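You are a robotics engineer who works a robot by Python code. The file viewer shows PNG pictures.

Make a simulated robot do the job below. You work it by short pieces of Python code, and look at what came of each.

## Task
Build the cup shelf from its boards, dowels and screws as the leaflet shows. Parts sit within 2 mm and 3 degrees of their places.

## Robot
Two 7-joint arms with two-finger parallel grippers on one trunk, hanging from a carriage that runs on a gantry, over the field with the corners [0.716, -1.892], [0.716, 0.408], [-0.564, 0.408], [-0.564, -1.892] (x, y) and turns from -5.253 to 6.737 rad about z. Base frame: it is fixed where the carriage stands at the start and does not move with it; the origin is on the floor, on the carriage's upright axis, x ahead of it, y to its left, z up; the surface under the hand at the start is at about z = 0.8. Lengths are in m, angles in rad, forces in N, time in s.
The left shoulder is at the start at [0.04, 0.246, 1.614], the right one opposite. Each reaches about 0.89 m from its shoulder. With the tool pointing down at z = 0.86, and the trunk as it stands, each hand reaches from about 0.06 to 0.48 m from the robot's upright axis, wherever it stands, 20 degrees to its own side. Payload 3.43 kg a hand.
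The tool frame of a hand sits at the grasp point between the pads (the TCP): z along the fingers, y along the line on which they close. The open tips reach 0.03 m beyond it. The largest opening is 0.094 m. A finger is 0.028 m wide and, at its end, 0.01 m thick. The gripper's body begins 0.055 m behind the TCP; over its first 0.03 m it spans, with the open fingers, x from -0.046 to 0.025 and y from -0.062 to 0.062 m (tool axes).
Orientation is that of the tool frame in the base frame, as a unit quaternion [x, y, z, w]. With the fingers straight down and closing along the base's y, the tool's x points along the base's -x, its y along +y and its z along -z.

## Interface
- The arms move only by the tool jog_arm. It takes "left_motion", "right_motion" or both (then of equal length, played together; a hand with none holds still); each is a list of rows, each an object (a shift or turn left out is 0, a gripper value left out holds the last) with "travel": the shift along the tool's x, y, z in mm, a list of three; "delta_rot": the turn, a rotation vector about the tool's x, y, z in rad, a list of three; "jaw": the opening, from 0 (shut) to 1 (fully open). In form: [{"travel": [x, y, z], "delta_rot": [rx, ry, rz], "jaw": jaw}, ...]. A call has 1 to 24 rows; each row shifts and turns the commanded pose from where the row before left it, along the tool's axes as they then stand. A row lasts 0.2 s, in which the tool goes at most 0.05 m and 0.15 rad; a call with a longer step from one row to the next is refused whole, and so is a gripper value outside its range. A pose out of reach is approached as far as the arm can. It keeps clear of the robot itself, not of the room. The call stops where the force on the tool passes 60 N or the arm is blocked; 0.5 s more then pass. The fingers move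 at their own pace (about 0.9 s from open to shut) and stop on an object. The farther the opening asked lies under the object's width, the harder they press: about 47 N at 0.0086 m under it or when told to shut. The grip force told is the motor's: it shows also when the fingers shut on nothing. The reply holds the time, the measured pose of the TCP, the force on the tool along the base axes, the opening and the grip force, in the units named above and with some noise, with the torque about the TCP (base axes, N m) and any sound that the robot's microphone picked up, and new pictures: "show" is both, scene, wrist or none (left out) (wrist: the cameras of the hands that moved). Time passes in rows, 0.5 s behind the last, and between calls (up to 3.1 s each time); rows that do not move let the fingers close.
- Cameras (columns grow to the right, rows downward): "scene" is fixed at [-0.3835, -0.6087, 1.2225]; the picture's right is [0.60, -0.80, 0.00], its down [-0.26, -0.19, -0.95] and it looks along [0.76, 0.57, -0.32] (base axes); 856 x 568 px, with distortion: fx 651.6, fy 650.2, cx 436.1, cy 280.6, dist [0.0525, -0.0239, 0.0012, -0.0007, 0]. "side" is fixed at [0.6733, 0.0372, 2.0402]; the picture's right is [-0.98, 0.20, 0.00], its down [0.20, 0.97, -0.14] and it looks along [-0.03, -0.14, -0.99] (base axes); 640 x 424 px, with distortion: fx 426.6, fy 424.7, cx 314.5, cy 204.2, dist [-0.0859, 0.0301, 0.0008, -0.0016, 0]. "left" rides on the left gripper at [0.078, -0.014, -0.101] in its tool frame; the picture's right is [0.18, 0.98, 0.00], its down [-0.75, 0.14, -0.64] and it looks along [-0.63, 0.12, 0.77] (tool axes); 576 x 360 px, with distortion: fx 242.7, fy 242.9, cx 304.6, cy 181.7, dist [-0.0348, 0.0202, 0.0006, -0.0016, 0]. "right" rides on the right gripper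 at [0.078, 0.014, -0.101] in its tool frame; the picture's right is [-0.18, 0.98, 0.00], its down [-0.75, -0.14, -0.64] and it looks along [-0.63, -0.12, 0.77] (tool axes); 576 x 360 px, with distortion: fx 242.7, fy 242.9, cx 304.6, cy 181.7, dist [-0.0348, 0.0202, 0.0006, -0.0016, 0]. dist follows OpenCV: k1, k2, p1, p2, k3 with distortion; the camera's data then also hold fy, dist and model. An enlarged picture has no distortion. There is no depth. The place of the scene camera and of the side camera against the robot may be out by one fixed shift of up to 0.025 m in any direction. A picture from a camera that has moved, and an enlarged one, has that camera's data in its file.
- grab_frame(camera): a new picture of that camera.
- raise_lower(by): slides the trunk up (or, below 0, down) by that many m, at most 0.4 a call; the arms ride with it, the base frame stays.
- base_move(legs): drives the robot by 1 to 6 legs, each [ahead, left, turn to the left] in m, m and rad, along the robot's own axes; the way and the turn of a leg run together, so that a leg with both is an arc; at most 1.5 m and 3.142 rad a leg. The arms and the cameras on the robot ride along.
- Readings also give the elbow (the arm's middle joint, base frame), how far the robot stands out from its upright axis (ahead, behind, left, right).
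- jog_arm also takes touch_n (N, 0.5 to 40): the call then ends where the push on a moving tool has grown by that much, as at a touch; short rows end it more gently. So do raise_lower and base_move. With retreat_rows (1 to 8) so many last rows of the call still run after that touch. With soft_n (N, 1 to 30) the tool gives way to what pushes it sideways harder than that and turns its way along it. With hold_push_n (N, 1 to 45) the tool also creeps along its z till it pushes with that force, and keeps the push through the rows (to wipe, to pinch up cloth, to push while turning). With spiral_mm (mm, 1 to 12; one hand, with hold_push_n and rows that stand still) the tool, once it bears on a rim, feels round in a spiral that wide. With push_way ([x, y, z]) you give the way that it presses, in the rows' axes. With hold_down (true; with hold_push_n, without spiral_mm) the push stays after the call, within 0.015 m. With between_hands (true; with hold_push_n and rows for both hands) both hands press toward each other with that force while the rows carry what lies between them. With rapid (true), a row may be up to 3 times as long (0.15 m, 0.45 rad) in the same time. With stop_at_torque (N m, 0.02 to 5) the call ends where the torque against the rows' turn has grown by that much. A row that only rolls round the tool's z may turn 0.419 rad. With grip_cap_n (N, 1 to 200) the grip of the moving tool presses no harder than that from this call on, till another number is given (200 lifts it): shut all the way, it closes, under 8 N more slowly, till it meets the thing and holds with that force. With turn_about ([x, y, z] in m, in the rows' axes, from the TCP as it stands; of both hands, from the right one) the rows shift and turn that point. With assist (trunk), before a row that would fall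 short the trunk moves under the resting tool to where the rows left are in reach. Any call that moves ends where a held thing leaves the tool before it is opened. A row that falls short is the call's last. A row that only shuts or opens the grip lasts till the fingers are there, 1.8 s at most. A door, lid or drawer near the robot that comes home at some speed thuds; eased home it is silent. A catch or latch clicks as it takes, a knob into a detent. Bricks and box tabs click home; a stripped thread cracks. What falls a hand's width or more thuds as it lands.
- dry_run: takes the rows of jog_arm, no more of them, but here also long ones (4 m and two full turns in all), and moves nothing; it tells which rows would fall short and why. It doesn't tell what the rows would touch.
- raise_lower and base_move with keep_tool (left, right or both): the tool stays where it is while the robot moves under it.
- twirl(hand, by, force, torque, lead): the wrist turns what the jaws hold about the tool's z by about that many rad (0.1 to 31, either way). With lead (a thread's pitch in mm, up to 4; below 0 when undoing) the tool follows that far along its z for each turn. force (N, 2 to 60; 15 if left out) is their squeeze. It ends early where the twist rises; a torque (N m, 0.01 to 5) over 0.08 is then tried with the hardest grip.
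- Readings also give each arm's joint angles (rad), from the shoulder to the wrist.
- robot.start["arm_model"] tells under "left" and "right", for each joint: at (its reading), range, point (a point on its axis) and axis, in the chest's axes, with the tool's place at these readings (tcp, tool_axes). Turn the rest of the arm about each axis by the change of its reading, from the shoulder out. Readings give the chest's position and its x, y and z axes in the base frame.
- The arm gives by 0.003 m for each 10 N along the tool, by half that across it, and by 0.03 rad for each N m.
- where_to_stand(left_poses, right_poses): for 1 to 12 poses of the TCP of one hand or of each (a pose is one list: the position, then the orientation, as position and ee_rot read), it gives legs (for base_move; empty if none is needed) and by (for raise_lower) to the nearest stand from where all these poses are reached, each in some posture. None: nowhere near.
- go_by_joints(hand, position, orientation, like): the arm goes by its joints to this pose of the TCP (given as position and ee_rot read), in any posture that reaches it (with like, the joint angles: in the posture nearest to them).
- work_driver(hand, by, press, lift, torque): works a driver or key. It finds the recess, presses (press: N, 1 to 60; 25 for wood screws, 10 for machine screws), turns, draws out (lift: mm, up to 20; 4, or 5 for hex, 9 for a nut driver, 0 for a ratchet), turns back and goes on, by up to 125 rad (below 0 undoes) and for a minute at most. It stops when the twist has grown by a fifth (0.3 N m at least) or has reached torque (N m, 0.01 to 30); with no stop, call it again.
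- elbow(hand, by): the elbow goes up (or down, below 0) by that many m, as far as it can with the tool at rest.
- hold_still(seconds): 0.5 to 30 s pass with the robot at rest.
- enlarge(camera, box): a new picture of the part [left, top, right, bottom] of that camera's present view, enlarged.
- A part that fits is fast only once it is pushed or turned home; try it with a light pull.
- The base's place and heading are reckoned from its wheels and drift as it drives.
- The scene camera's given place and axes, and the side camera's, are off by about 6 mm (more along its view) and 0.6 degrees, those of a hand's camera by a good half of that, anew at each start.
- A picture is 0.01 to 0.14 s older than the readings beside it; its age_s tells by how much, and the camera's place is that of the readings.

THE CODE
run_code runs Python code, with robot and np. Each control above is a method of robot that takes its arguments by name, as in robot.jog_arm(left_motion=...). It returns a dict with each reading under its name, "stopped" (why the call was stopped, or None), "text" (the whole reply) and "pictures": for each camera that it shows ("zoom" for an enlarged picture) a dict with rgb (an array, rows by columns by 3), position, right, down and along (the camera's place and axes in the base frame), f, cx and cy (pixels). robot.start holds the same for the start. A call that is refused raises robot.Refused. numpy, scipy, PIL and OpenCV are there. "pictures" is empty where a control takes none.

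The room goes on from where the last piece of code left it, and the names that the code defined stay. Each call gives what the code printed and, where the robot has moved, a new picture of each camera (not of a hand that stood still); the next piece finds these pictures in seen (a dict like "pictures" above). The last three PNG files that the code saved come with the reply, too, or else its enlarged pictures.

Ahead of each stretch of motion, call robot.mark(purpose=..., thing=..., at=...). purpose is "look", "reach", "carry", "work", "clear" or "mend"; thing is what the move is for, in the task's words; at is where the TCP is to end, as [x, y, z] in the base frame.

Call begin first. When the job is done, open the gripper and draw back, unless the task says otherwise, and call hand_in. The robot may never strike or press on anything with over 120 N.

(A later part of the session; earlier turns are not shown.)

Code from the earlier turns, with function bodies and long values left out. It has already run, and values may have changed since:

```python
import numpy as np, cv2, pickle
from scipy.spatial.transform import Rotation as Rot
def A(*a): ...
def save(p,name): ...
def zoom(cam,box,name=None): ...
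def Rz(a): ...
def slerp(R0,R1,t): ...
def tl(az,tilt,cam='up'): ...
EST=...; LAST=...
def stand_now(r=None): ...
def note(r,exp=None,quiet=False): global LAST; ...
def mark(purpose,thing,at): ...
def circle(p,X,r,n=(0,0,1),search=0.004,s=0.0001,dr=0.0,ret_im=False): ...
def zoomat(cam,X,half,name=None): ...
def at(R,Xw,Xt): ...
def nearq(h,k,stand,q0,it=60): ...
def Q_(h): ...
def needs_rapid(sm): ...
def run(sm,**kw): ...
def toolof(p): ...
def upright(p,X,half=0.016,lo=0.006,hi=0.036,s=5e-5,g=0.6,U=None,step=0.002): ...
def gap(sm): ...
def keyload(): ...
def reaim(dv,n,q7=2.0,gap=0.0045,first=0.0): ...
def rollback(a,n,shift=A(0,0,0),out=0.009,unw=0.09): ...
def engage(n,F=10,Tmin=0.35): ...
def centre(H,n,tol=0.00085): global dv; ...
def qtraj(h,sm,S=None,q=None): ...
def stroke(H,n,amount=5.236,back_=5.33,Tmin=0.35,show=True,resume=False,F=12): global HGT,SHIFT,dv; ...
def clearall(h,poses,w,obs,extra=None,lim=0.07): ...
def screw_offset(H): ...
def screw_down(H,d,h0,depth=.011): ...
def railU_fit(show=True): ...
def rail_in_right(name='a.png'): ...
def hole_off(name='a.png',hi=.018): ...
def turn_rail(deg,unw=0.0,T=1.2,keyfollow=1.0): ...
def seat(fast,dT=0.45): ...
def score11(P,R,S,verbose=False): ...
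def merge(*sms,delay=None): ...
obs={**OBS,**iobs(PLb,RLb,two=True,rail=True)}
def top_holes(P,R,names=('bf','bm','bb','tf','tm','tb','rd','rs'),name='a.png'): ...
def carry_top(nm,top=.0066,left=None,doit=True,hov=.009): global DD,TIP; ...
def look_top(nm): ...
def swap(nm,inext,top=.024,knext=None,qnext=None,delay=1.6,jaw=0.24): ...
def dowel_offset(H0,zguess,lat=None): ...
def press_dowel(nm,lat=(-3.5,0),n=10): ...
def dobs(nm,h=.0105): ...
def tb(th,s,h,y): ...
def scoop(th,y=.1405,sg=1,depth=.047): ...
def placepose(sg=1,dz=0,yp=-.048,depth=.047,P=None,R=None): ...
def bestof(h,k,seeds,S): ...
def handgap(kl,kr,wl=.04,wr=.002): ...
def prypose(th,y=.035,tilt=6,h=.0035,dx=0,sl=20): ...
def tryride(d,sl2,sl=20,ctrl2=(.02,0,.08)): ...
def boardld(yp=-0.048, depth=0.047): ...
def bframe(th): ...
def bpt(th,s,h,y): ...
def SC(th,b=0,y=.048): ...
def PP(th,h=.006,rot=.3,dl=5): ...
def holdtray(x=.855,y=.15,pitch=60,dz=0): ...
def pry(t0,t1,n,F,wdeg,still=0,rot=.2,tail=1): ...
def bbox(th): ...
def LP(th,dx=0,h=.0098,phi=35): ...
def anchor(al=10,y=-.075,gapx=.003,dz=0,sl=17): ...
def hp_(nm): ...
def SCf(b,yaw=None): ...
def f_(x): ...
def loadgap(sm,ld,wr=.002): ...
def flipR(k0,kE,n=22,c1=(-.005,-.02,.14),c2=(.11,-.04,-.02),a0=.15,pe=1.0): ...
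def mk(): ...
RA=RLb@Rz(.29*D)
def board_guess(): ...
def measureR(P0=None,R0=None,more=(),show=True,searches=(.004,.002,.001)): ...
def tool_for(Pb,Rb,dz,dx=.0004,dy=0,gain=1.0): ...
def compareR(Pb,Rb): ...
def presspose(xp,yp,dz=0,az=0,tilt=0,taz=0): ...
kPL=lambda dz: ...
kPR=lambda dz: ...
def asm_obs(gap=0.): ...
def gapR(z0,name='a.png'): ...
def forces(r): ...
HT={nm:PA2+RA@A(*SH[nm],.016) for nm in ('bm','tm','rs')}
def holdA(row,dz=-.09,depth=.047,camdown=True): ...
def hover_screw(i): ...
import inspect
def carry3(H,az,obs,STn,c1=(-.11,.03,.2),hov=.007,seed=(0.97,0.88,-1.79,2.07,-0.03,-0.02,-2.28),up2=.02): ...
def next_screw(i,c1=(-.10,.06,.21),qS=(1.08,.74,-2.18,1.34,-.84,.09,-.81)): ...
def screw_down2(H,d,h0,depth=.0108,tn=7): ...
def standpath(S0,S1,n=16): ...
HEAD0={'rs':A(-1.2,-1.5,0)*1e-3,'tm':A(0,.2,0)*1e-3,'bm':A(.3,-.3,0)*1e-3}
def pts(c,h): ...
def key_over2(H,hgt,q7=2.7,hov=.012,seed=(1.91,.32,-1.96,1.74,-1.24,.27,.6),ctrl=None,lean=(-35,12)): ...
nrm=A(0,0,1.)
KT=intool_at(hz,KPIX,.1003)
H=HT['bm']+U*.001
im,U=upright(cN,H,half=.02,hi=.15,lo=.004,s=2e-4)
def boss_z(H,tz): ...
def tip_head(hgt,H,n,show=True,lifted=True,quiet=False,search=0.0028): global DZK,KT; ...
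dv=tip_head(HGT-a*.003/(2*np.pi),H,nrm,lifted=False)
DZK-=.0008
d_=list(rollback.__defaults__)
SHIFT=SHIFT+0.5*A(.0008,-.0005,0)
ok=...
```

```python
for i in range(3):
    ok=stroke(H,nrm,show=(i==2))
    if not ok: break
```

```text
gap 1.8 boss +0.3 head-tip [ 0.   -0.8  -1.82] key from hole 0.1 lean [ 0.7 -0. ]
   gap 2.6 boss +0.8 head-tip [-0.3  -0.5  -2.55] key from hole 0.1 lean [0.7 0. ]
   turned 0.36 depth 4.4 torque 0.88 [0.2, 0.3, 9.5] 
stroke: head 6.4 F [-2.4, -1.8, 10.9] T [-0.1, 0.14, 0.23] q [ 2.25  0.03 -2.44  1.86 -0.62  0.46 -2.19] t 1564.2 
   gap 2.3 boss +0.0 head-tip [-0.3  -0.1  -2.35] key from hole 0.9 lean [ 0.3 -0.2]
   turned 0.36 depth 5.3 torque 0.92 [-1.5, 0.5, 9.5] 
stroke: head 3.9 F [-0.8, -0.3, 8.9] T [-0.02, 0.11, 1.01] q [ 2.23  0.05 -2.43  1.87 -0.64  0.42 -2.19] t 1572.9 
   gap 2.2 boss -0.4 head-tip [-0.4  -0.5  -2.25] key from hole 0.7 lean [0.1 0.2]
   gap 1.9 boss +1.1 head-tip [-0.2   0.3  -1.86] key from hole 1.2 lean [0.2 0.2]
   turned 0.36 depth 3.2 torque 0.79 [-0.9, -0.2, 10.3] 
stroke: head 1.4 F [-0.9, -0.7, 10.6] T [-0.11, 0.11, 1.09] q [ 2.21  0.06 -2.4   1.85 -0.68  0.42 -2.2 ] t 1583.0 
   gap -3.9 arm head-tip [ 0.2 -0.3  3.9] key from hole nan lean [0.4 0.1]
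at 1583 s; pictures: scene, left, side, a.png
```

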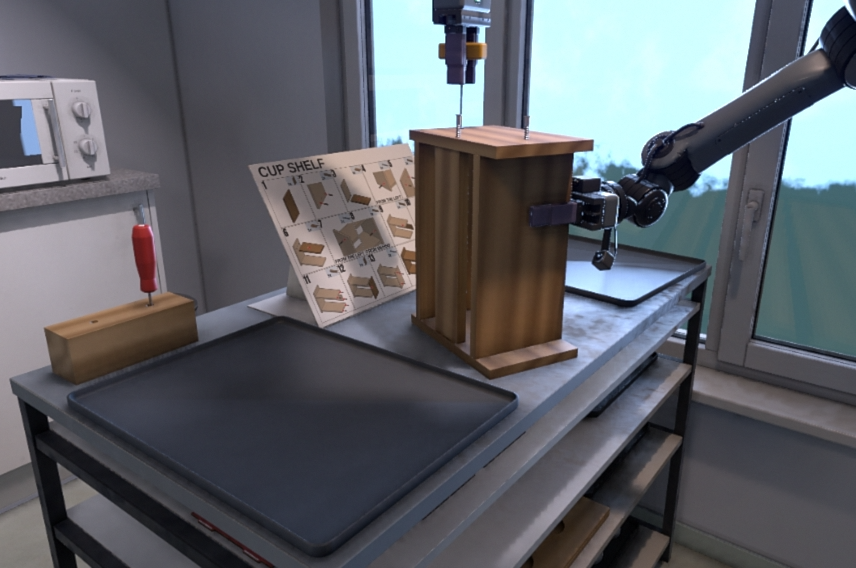

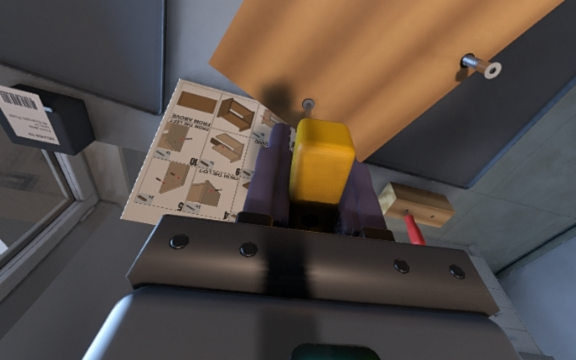

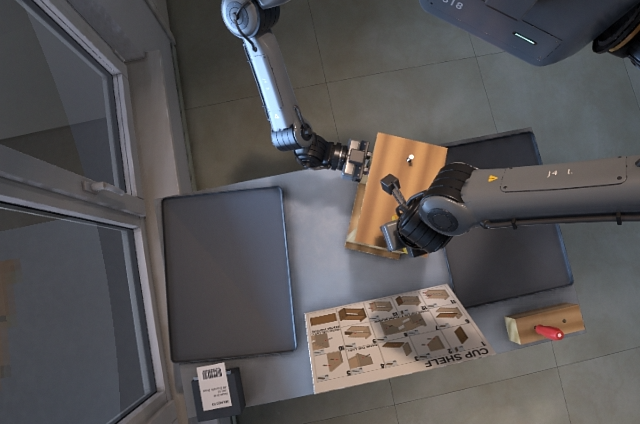

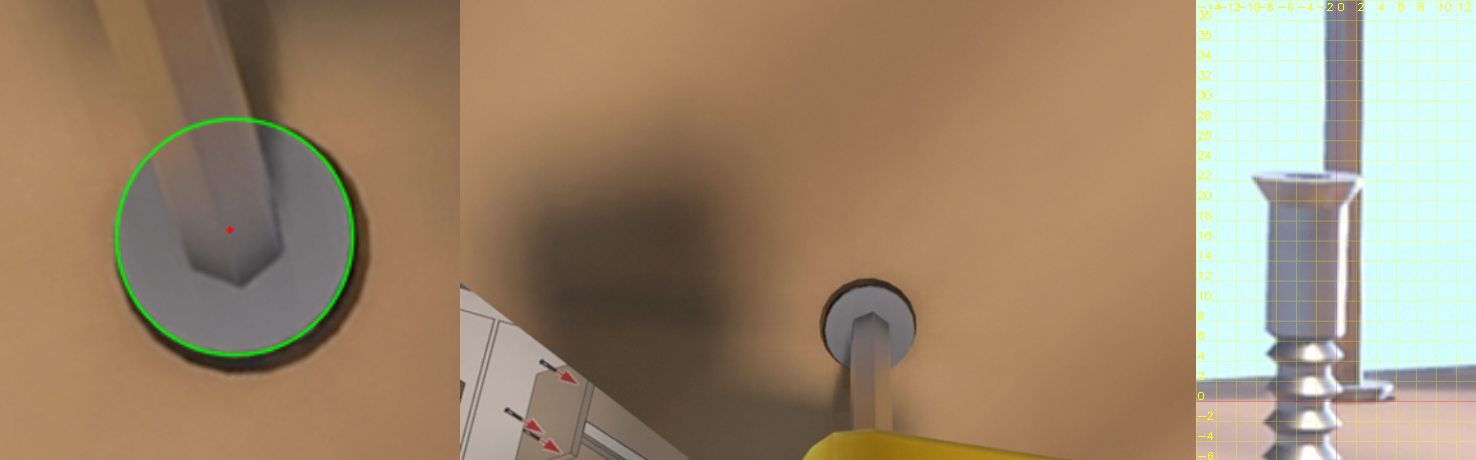

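```python
HGT=.00135; H=H+U*.0009
def final_stroke(H,n,back_=5.33):
    global dv
    need=HGT/.003*2*np.pi
    mark('work','screw',EST['left'][0]-n*HGT)
    r=rollback(back_,n,SHIFT); dv=tip_head(HGT,H,n,show=False); assert np.abs(dv[:2]).max()<0.0027
    centre(H,n); used,ok=engage(n)
    if not ok: print('NOT IN'); return None
    q0=Q_('left')[6]; R0=EST['left'][1].copy(); r=seat(max(0,need-used+.1-.7))
    a=Rot.from_matrix(R0.T@EST['left'][1]).as_rotvec()[2]%(2*np.pi); print('turned',a+used-.094,'needed',need); return r
r=final_stroke(H,nrm)
dv=tip_head(0.,H,nrm,lifted=False)
```

```text
gap 2.1 boss +0.8 head-tip [ 0.3   0.4  -2.07] key from hole -0.6 lean [-0.  -0.3]
   turned 0.36 depth 3.5 torque 1.09 [-1.4, -0.8, 10.6] 
L [ 0.4919 -0.0006  1.2251] F [0.1, 0.0, -0.2] T [0.01, 0.04, 0.04] w 0.0257 46.7 q [ 2.07  0.19 -2.22  1.83 -0.91  0.34 -0.44] 
R [ 0.4495 -0.1761  1.0232] F [-1.4, 0.1, 0.4] T [0.15, 0.36, 0.01] w 0.0201 47.0 q [ 0.53  0.67 -1.4   1.43 -0.56  0.9   0.21] 
t 1593.6 stand [ 0.243 -0.383  0.88   1.496] stopped: stopped in row 24 (left hand): the torque grew by the amount asked; the commanded pose is now the measured one ["left joints allow a turn about the tool's z of: [2.793, -3.491]", 'stops so far: 2', 'stopped in row 24 (left hand): the torque grew by the amount asked; the commanded pose is now the measured one']
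turned 3.3585430848840923 needed 2.827433388230814
   gap -5.3 arm head-tip [0.1 0.5 5.3] key from hole nan lean [-0.7 -0.5]
at 1594 s; pictures: scene, left, side, a.png
```

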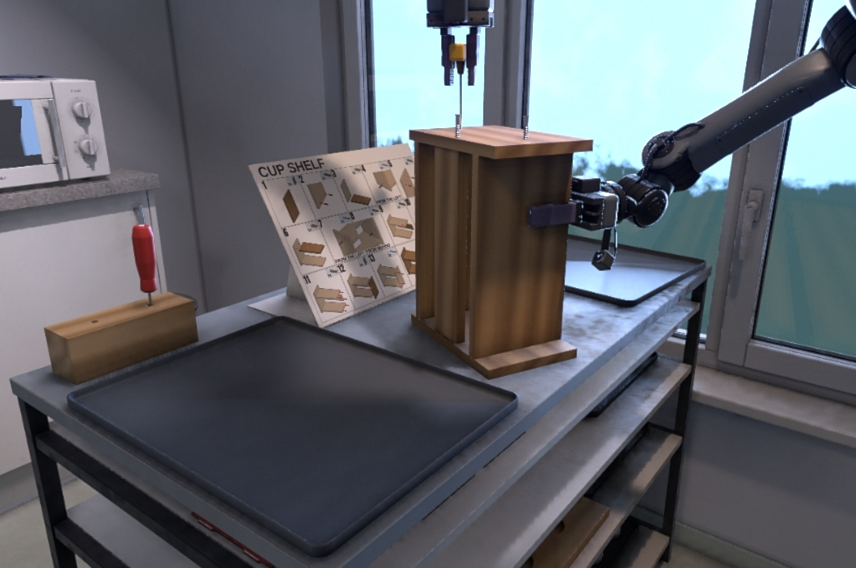

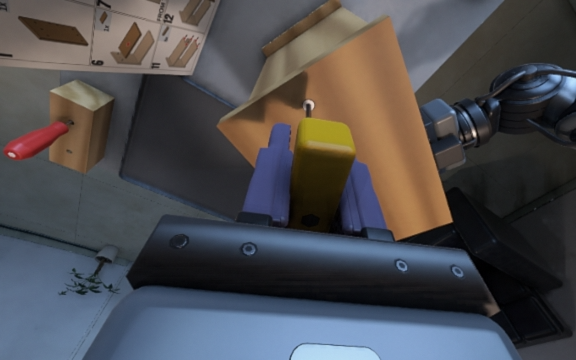

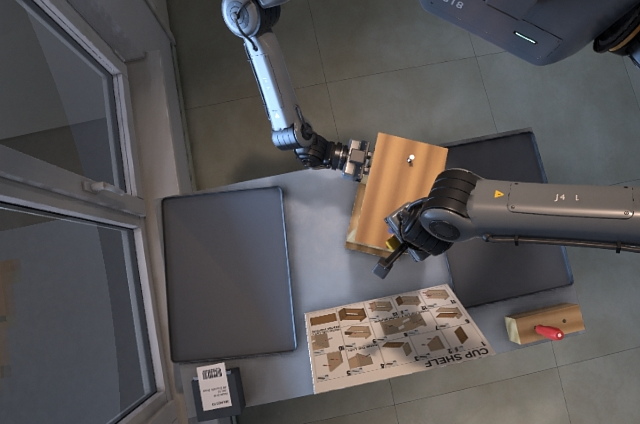

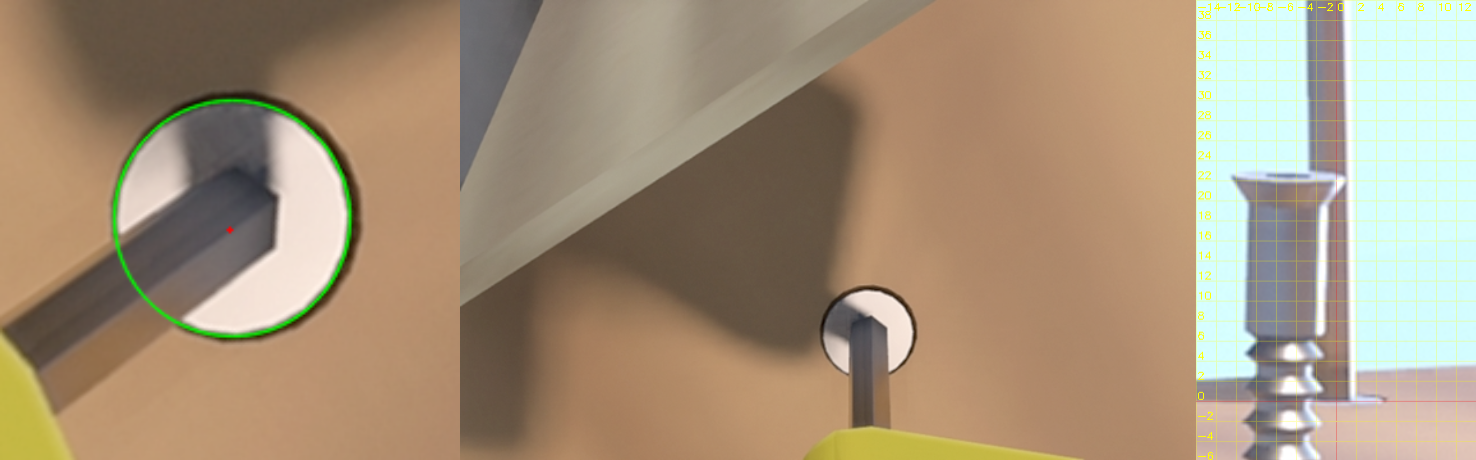

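```python
def key_hop(Hn,hgt=.0313,hov=.012,q7=2.7,seed=(1.95,.45,-1.91,2.23,-1.23,.16,.6),unw=.02):
    P,R=EST['left']; n=-R[:,2]
    k1=at(R@Rz(-unw),P+R@KT+n*.008,KT)
    k=at(tl(90,0,'up'),Hn+A(0,0,hgt+hov),KT); qi,e,m=nearq('left',k,stand_now(),seed)
    kh=at(k[1]@Rz(-(q7-qi[6])),Hn+A(0,0,hgt+hov),KT); qi=qi.copy(); qi[6]=q7; qi,e,m=nearq('left',kh,stand_now(),qi)
    a=Rot.from_matrix(k1[1].T@kh[1]).as_rotvec()[2]; want=-(q7-Q_('left')[6]); a+=2*np.pi*np.round((want-a)/(2*np.pi))
    t1=k1[0]+k1[1]@KT; t2=Hn+A(0,0,hgt+hov); N=max(10,int(np.ceil(abs(a)/.3))); ps=[at(slerp(R,k1[1],u),P+R@KT+n*.008*u,KT) for u in (.4,1.)]
    ctrl=[t1,A(t1[0],t1[1],t2[2]+.012),t2+A(0,0,.012),t2]; Rend=kh[1]@Rz(-a)
    for u in np.arange(1,N+1)/N:
        s=u*u*(3-2*u); s=.5*s+.5*u; t=(1-s)**3*ctrl[0]+3*(1-s)**2*s*ctrl[1]+3*(1-s)*s*s*ctrl[2]+s**3*ctrl[3]
        ps.append(at(slerp(k1[1],Rend,s)@Rz(a*s),t,KT))
    ps.append(ps[-1]); sm={'left':(ps,[None]*len(ps))}; M,Q,E=qtraj('left',sm)
    print(len(ps),'roll',round(a,2),'margin',M.min().round(2),np.round(Q[-1],2),clearall('left',ps[2:],.026,obs,keyload()),gap(sm)); return sm,kh
obs.pop('scr_bm',None)
sm,kh=key_hop(HT['rs']+HEAD0['rs']*.5); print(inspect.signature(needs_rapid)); print(np.round([p[0]+p[1]@KT for p in sm['left'][0]],3))
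```

```text
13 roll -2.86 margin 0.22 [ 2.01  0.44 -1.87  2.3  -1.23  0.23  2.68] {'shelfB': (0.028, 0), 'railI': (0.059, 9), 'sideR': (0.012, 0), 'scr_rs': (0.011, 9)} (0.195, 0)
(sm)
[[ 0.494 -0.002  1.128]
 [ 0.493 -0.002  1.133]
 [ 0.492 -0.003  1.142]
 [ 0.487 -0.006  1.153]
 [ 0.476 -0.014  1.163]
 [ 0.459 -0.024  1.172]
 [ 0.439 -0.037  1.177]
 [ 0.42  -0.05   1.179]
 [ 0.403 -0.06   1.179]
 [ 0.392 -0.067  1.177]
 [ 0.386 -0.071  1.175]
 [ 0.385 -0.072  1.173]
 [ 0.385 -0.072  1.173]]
at 1594 s; pictures: none, as the robot has not moved
```

```python
H=HT['rs'].copy(); mark('carry','hex key',kh[0]); r=run(sm,check=False)
HGT=.0313; SHIFT=np.zeros(3)
dv=tip_head(HGT,H,nrm,search=.005)
cN=zoomat('scene',H+A(0,0,.025),0.05); im,U=upright(cN,H,half=.02,hi=.06,lo=.004,s=1e-4); save(im,'b.png')
```

```text
L [ 0.3859 -0.0727  1.2732] F [0.5, 0.6, -0.7] T [0.01, 0.03, -0.01] w 0.0256 47.4 q [ 2.    0.44 -1.85  2.3  -1.25  0.22  2.69]  off [ 0.4 -1.1  0.1] mm [4. 0. 4.] mrad
R [ 0.4507 -0.177   1.0228] F [1.8, -1.1, -0.2] T [0.42, 0.66, 0.22] w 0.0201 47.3 q [ 0.52  0.66 -1.4   1.42 -0.56  0.92  0.21]  off [ 1.2 -0.9 -0.4] mm [ 4. 11.  1.] mrad
t 1596.7 stand [ 0.243 -0.383  0.88   1.496] stopped: None ["left joints allow a turn about the tool's z of: [5.76, -0.349]", 'stops so far: 2']
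   gap 13.3 boss +0.6 head-tip [  2.6    1.5  -13.32] key from hole 0.9 lean [ 0.4 -0. ]
at 1597 s; pictures: scene, right, left, side, a.png, b.png
```

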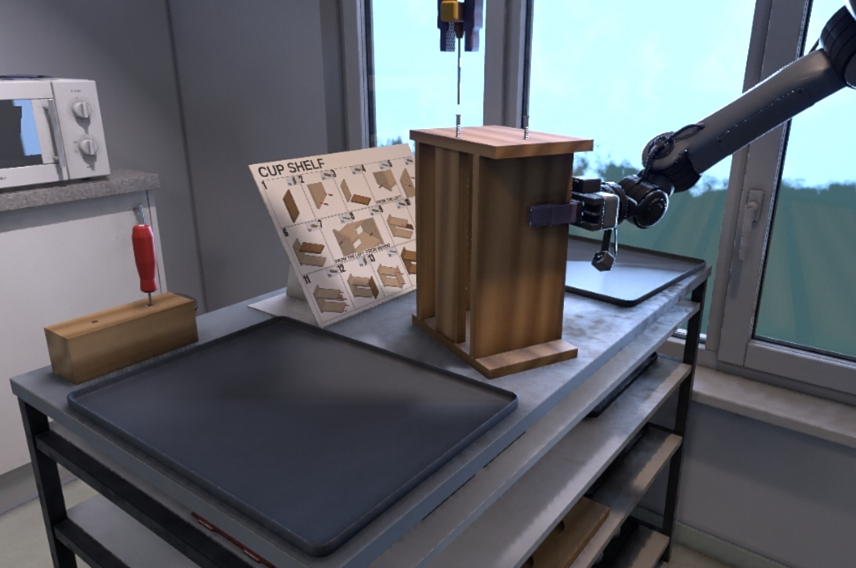

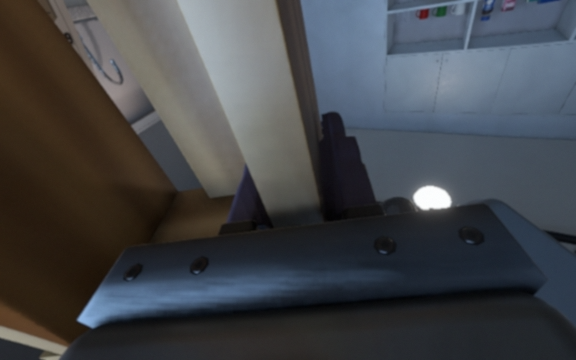

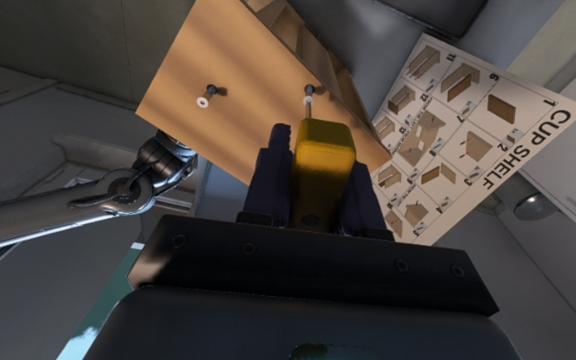

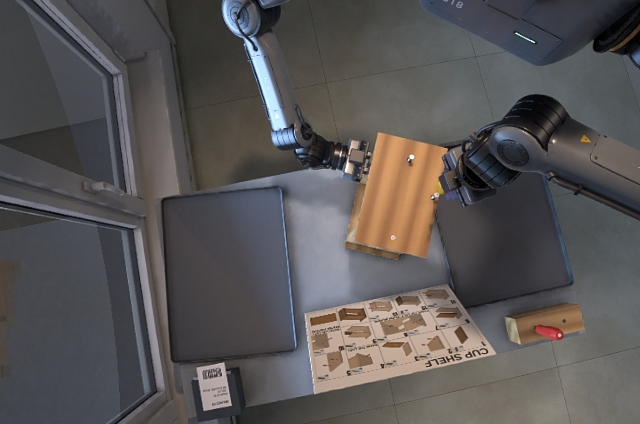

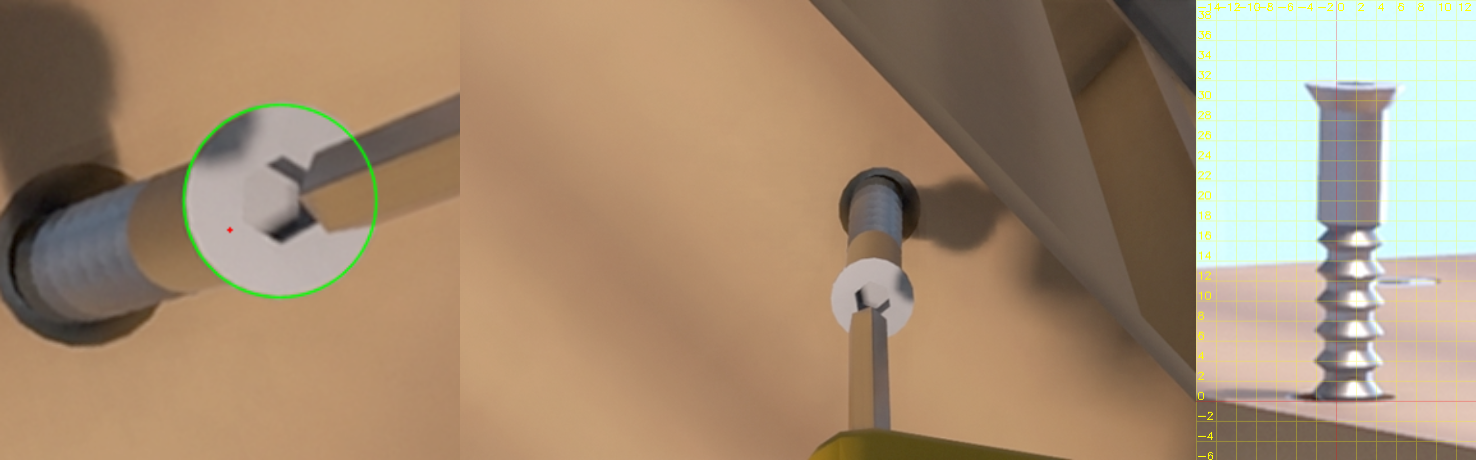

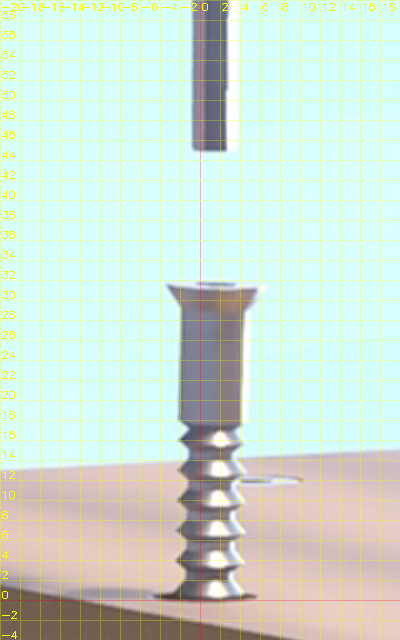

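```python
hz=zoom('left',[255,62,351,122]); P,R=toolof(hz); tip=P+R@KT
Ch,rr,im1=circle(hz,tip+dv,.00495,search=.002,ret_im=True)
Co,rr,im2=circle(hz,tip+dv-A(0,0,.0313),.0053,search=.004,dr=.0003,ret_im=True); print('head - hole (left cam)',(Ch-Co)*1e3,rr,'in assembly axes',RA.T@(Ch-Co)*1e3)
z=zoomat('side',H+A(0,0,.02),0.035); Cs,rr,im3=circle(z,H+A(.002,-.001,.0313),0.0049,search=0.004,ret_im=True); Cs0,rr,im4=circle(z,H+A(.002,-.001,0),0.0053,search=0.004,dr=.0003,ret_im=True); print('side cam',(Cs-Cs0)*1e3,rr,(Cs0-H)*1e3)
save(np.hstack([cv2.resize(i,(360,360)) for i in (im1,im2,im3,im4)]),'a.png')
```

```text
head - hole (left cam) [ 0.2 -1.5 31.3] 0.005400000000000001 in assembly axes [ 0.7809 -1.2962 31.3   ]
side cam [ 0.2 -1.4 31.3] 0.005400000000000001 [2.3 0.5 0. ]
at 1597 s; pictures: a.png
```

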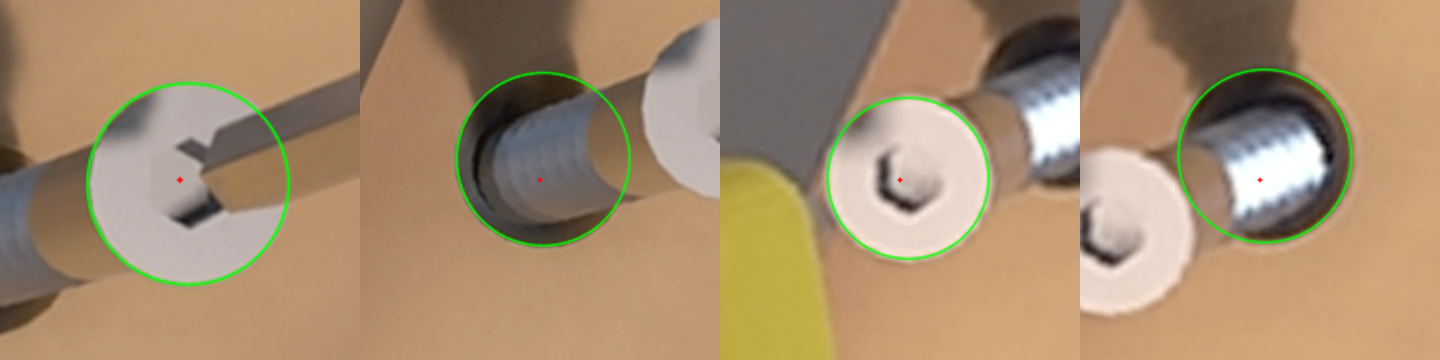

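```python
LEANV=(Ch-Co)*A(1,1,0); H=HT['rs']+A(.0023,.0005,0)
print(Q_('left'),LAST['time'])
dv=tip_head(HGT,H,nrm,search=.005,show=False)
mark('work','screw',EST['left'][0]+dv)
r=reaim(dv,nrm,q7=2.72,gap=.003)
dv=tip_head(HGT,H,nrm); tot=centre(H,nrm)
assert np.linalg.norm(dv[:2])<.001
used,ok=engage(nrm); print(used,ok,Q_('left'))
dv=tip_head(HGT,H,nrm,lifted=False)
```

```text
[ 1.997  0.44  -1.85   2.297 -1.253  0.225  2.686] 1596.7
   gap 13.3 boss +0.7 head-tip [  3.     1.3  -13.32] key from hole 0.1 lean [ 0.4 -0. ]
   gap 2.4 boss +1.7 head-tip [ 0.    0.2  -2.41] key from hole 0.7 lean [0.3 0.1]
   turned 0.36 depth 1.9 torque 0.00 [-0.9, 0.6, 9.4] 
   turned 1.16 depth 4.0 torque 0.18 [-0.2, -0.1, 7.8] 
1.1600000000000001 True [ 1.981  0.426 -1.897  2.285 -1.216  0.18   1.559]
   gap -3.4 arm head-tip [ 0.2 -0.4  3.4] key from hole nan lean [ 0.2 -0.2]
at 1603 s; pictures: scene, left, side, a.png
```

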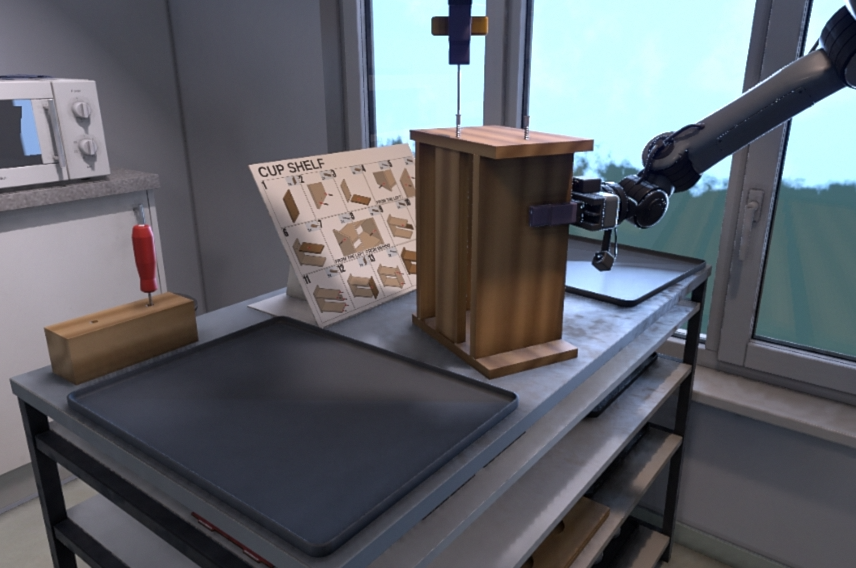

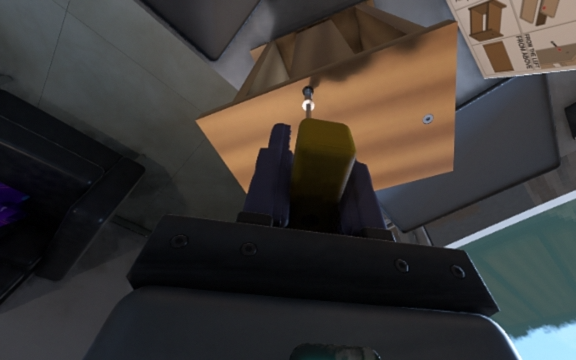

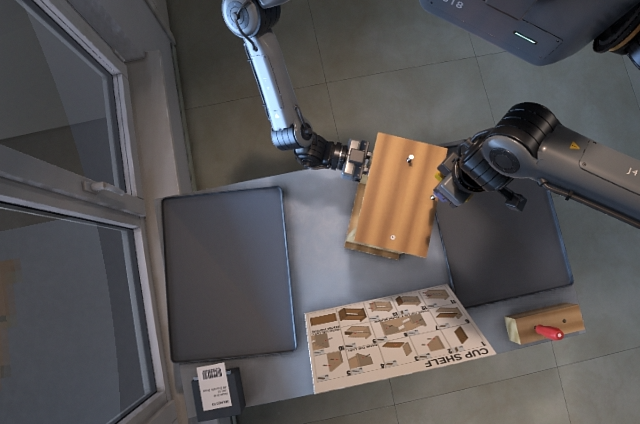

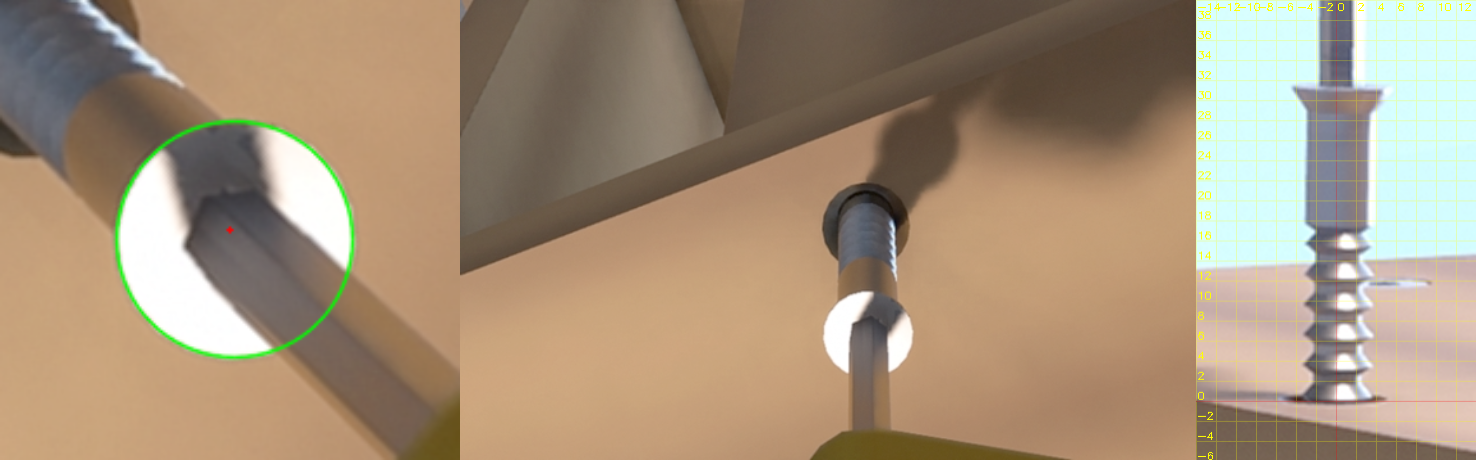

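```python
def lean_now(hgt,show=False):
    hz=zoom('left',[255,62,351,122]); P,R=toolof(hz); tip=P+R@KT+A(0,0,.0033)
    Ch,rr,im1=circle(hz,tip,.00495,search=.002,ret_im=True)
    Co,rr,im2=circle(hz,tip-A(0,0,hgt),.0053,search=.003,dr=.0002,ret_im=True); print('head - hole',np.round((Ch-Co)[:2]*1e3,1),'assembly axes',np.round((RA.T@(Ch-Co))[:2]*1e3,1))
    if show: save(np.hstack([cv2.resize(i,(360,360)) for i in (im1,im2)]),'b.png')
    return (Ch-Co)*A(1,1,0)
LEANV=lean_now(.0312,True)
def turnshift(a,n,shift,F=12,m0=4,**kw):
    R=EST['left'][1]; rows=[]
    for i in range(n):
        row={'delta_rot':[0,0,float(a/n)]}
        if i<m0: row['travel']=[float(x) for x in (R@Rz(a*i/n)).T@shift/m0*1e3*A(1,1,0)]
        rows.append(row)
    return note(robot.jog_arm(left_motion=rows,hold_push_n=F,turn_about=[float(x) for x in KT],**kw))
a=Q_('left')[6]+2.45; assert np.linalg.norm(LEANV)<.0025
r=turnshift(a,11,-LEANV*.8,m0=3,stop_at_torque=0.9)
HGT=.0312-a*.003/(2*np.pi); print(HGT); dv=tip_head(HGT,H,nrm,lifted=False); lean_now(HGT,True)
```

```text
head - hole [ 0.6 -0.6] assembly axes [ 0.8 -0.3]
L [ 0.3889 -0.0717  1.2547] F [-1.2, -0.1, 9.6] T [-0.02, 0.15, 0.25] w 0.0255 47.5 q [ 2.08  0.39 -2.01  2.28 -1.09  0.21 -2.44] 
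R [ 0.4505 -0.1772  1.0228] F [1.5, -2.3, 0.4] T [0.41, 0.76, 0.3] w 0.0201 46.9 q [ 0.52  0.67 -1.4   1.43 -0.56  0.92  0.21] 
t 1605.7 stand [ 0.243 -0.383  0.88   1.496] stopped: None ["left joints allow a turn about the tool's z of: [0.524, -5.411]", 'stops so far: 2']
0.029285843499433774
   gap -4.7 arm head-tip [ 0.1  -0.1   4.73] key from hole nan lean [0.2 0.3]
head - hole [0.3 0.1] assembly axes [0.2 0.2]
at 1606 s; pictures: scene, left, side, a.png, b.png
```

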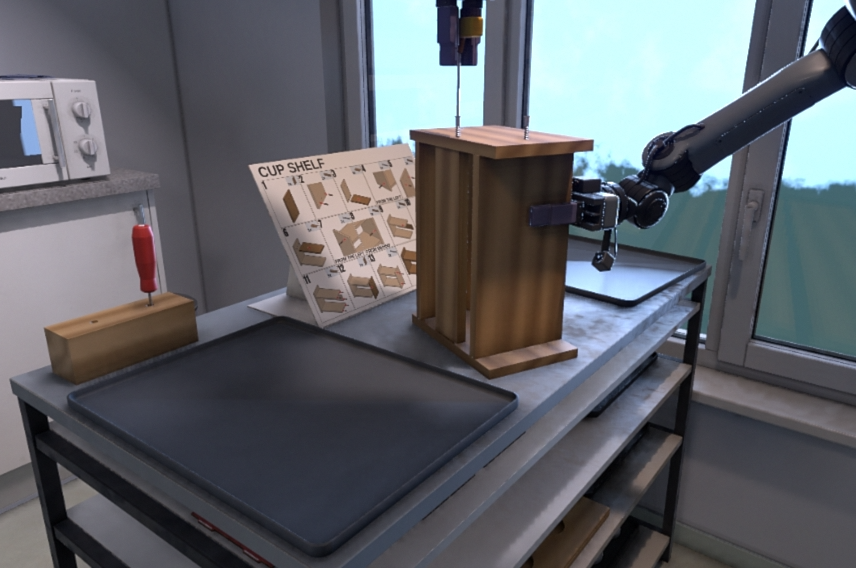

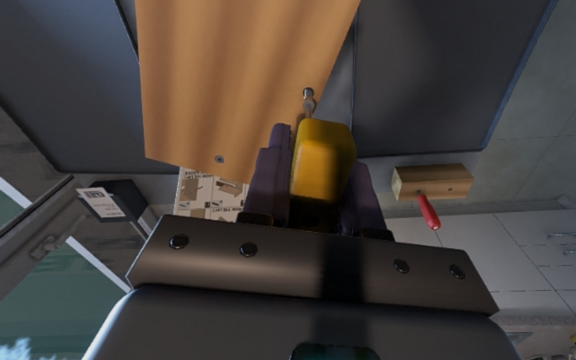

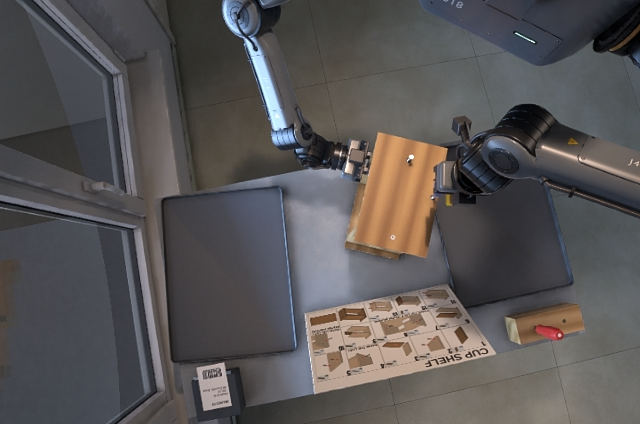

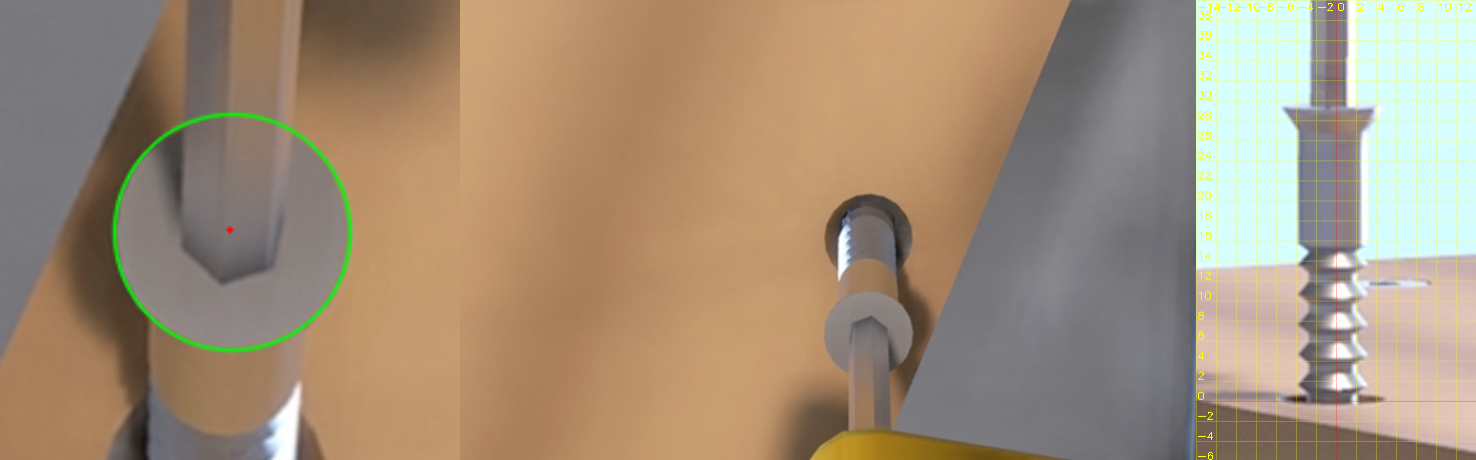

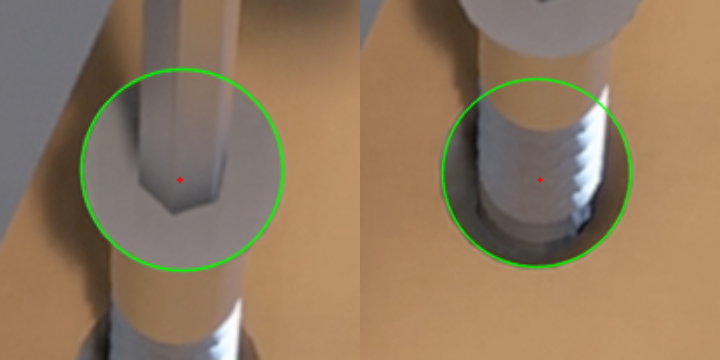

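```python
HGT=.0292; DZK+=.0008
for i in range(3):
    ok=stroke(H,nrm,show=(i==2))
    if not ok: break
```

```text
gap 3.3 boss +0.2 head-tip [ 0.2   1.3  -3.31] key from hole -0.2 lean [-0.  -0.3]
   gap 2.7 boss -0.4 head-tip [ 0.   0.1 -2.7] key from hole -0.6 lean [ 0.1 -0.2]
   turned 0.36 depth 3.2 torque 0.20 [-3.0, -0.4, 10.1] 
stroke: head 26.7 F [-2.5, -1.0, 9.9] T [-0.03, 0.19, 0.26] q [ 2.11  0.38 -2.05  2.29 -1.05  0.21 -2.43] t 1615.0 
   gap 3.4 boss +0.1 head-tip [ 0.2  -0.8  -3.42] key from hole -1.7 lean [ 0.  -0.2]
   gap 2.8 boss +0.5 head-tip [ 0.5 -0.3 -2.8] key from hole -1.3 lean [ 0.  -0.2]
   turned 0.36 depth 2.6 torque 0.32 [-1.5, -0.7, 9.4] 
stroke: head 24.2 F [-2.1, -1.2, 9.1] T [-0.15, 0.19, 0.35] q [ 2.08  0.38 -2.04  2.28 -1.07  0.2  -2.43] t 1624.3 
   gap 3.5 boss +1.0 head-tip [-0.2  -0.6  -3.48] key from hole -0.7 lean [ 0.2 -0.3]
   gap 2.9 boss +0.9 head-tip [-0.2  -0.6  -2.87] key from hole -1.0 lean [ 0.2 -0.2]
   gap 2.6 boss +0.8 head-tip [ 0.7   0.3  -2.59] key from hole -0.8 lean [ 0.1 -0.3]
   gap 3.2 boss -1.0 head-tip [-0.2  -0.1  -3.23] key from hole -0.6 lean [ 0.2 -0.4]
   turned 0.36 depth 2.4 torque 0.42 [-2.1, -0.9, 9.1] 
stroke: head 21.7 F [-2.3, -0.1, 11.5] T [-0.04, 0.21, 0.48] q [ 2.05  0.39 -2.02  2.28 -1.09  0.17 -2.43] t 1635.2 
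   gap -2.9 arm head-tip [0.  0.6 2.9] key from hole nan lean [ 0.2 -0.1]
at 1635 s; pictures: scene, left, side, a.png
```

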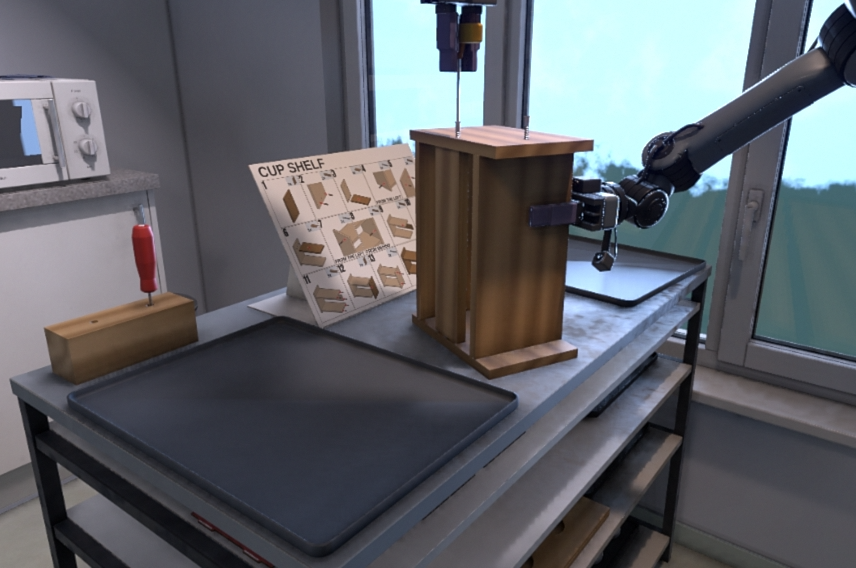

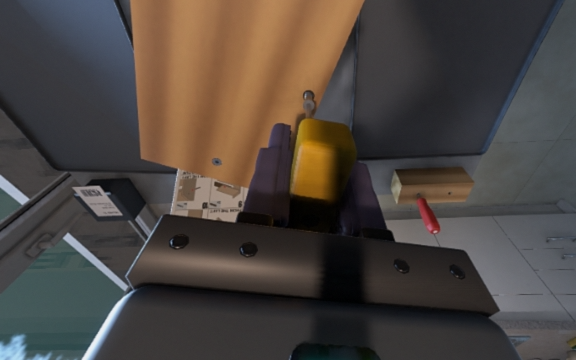

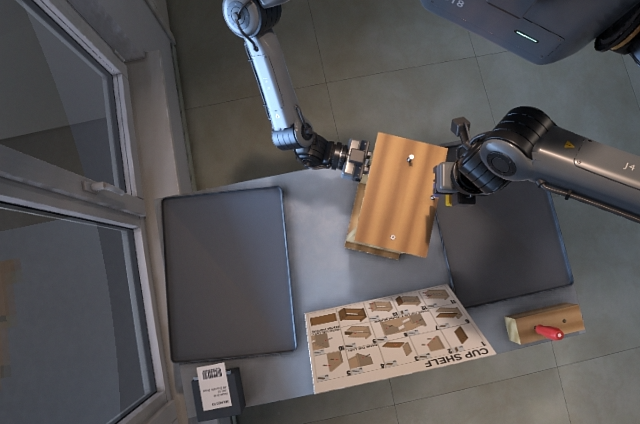

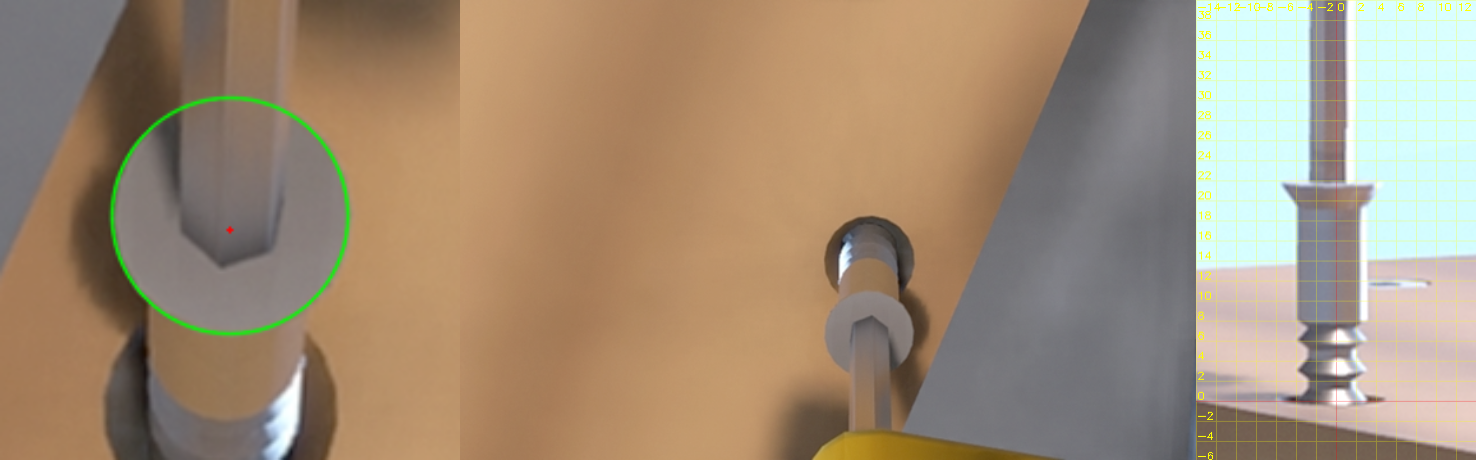

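```python
centre.__defaults__=(0.0007,)
for i in range(4):
    ok=stroke(H,nrm,show=(i==3))
    if not ok: break
```

```text
gap 3.4 boss -0.4 head-tip [-0.3   0.8  -3.37] key from hole 0.0 lean [-0.1 -0.4]
   gap 3.1 boss +0.8 head-tip [-0.4  -0.4  -3.12] key from hole -0.9 lean [-0.1 -0.4]
   turned 0.36 depth 5.4 torque 0.46 [-1.5, -2.2, 9.3] 
stroke: head 19.2 F [-3.2, -1.6, 14.7] T [-0.15, 0.29, 0.54] q [ 2.09  0.36 -2.08  2.28 -1.03  0.18 -2.42] t 1644.2 
   gap 2.7 boss -0.6 head-tip [ 0.    0.2  -2.65] key from hole -0.2 lean [ 0.2 -0.3]
   turned 0.36 depth 2.6 torque 0.52 [-2.4, 0.1, 7.0] 
stroke: head 16.7 F [-2.8, -1.5, 8.7] T [-0.1, 0.24, 0.59] q [ 2.08  0.36 -2.07  2.27 -1.04  0.18 -2.42] t 1652.7 
   gap 2.8 boss +0.6 head-tip [-1.2   0.   -2.77] key from hole 0.3 lean [ 0.4 -0.4]
   gap 2.5 boss +1.5 head-tip [ 0.4  -0.1  -2.52] key from hole -0.6 lean [ 0.4 -0.4]
   turned 0.36 depth 2.5 torque 0.60 [-1.0, 0.2, 7.7] 
stroke: head 14.2 F [-2.2, -0.4, 10.0] T [-0.12, 0.29, 0.71] q [ 2.06  0.36 -2.06  2.28 -1.06  0.15 -2.42] t 1662.1 
   gap 3.1 boss +1.2 head-tip [-0.1  -0.6  -3.08] key from hole -1.2 lean [ 0.  -0.4]
   turned 0.36 depth 2.2 torque 0.73 [-1.0, -0.9, 10.7] 
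stroke: head 11.7 F [-1.6, -1.8, 10.3] T [-0.21, 0.14, 0.72] q [ 2.03  0.38 -2.05  2.28 -1.07  0.14 -2.43] t 1670.8 
   gap -3.0 arm head-tip [0.   0.4  3.05] key from hole nan lean [-0.2 -0.3]
at 1671 s; pictures: scene, left, side, a.png
```

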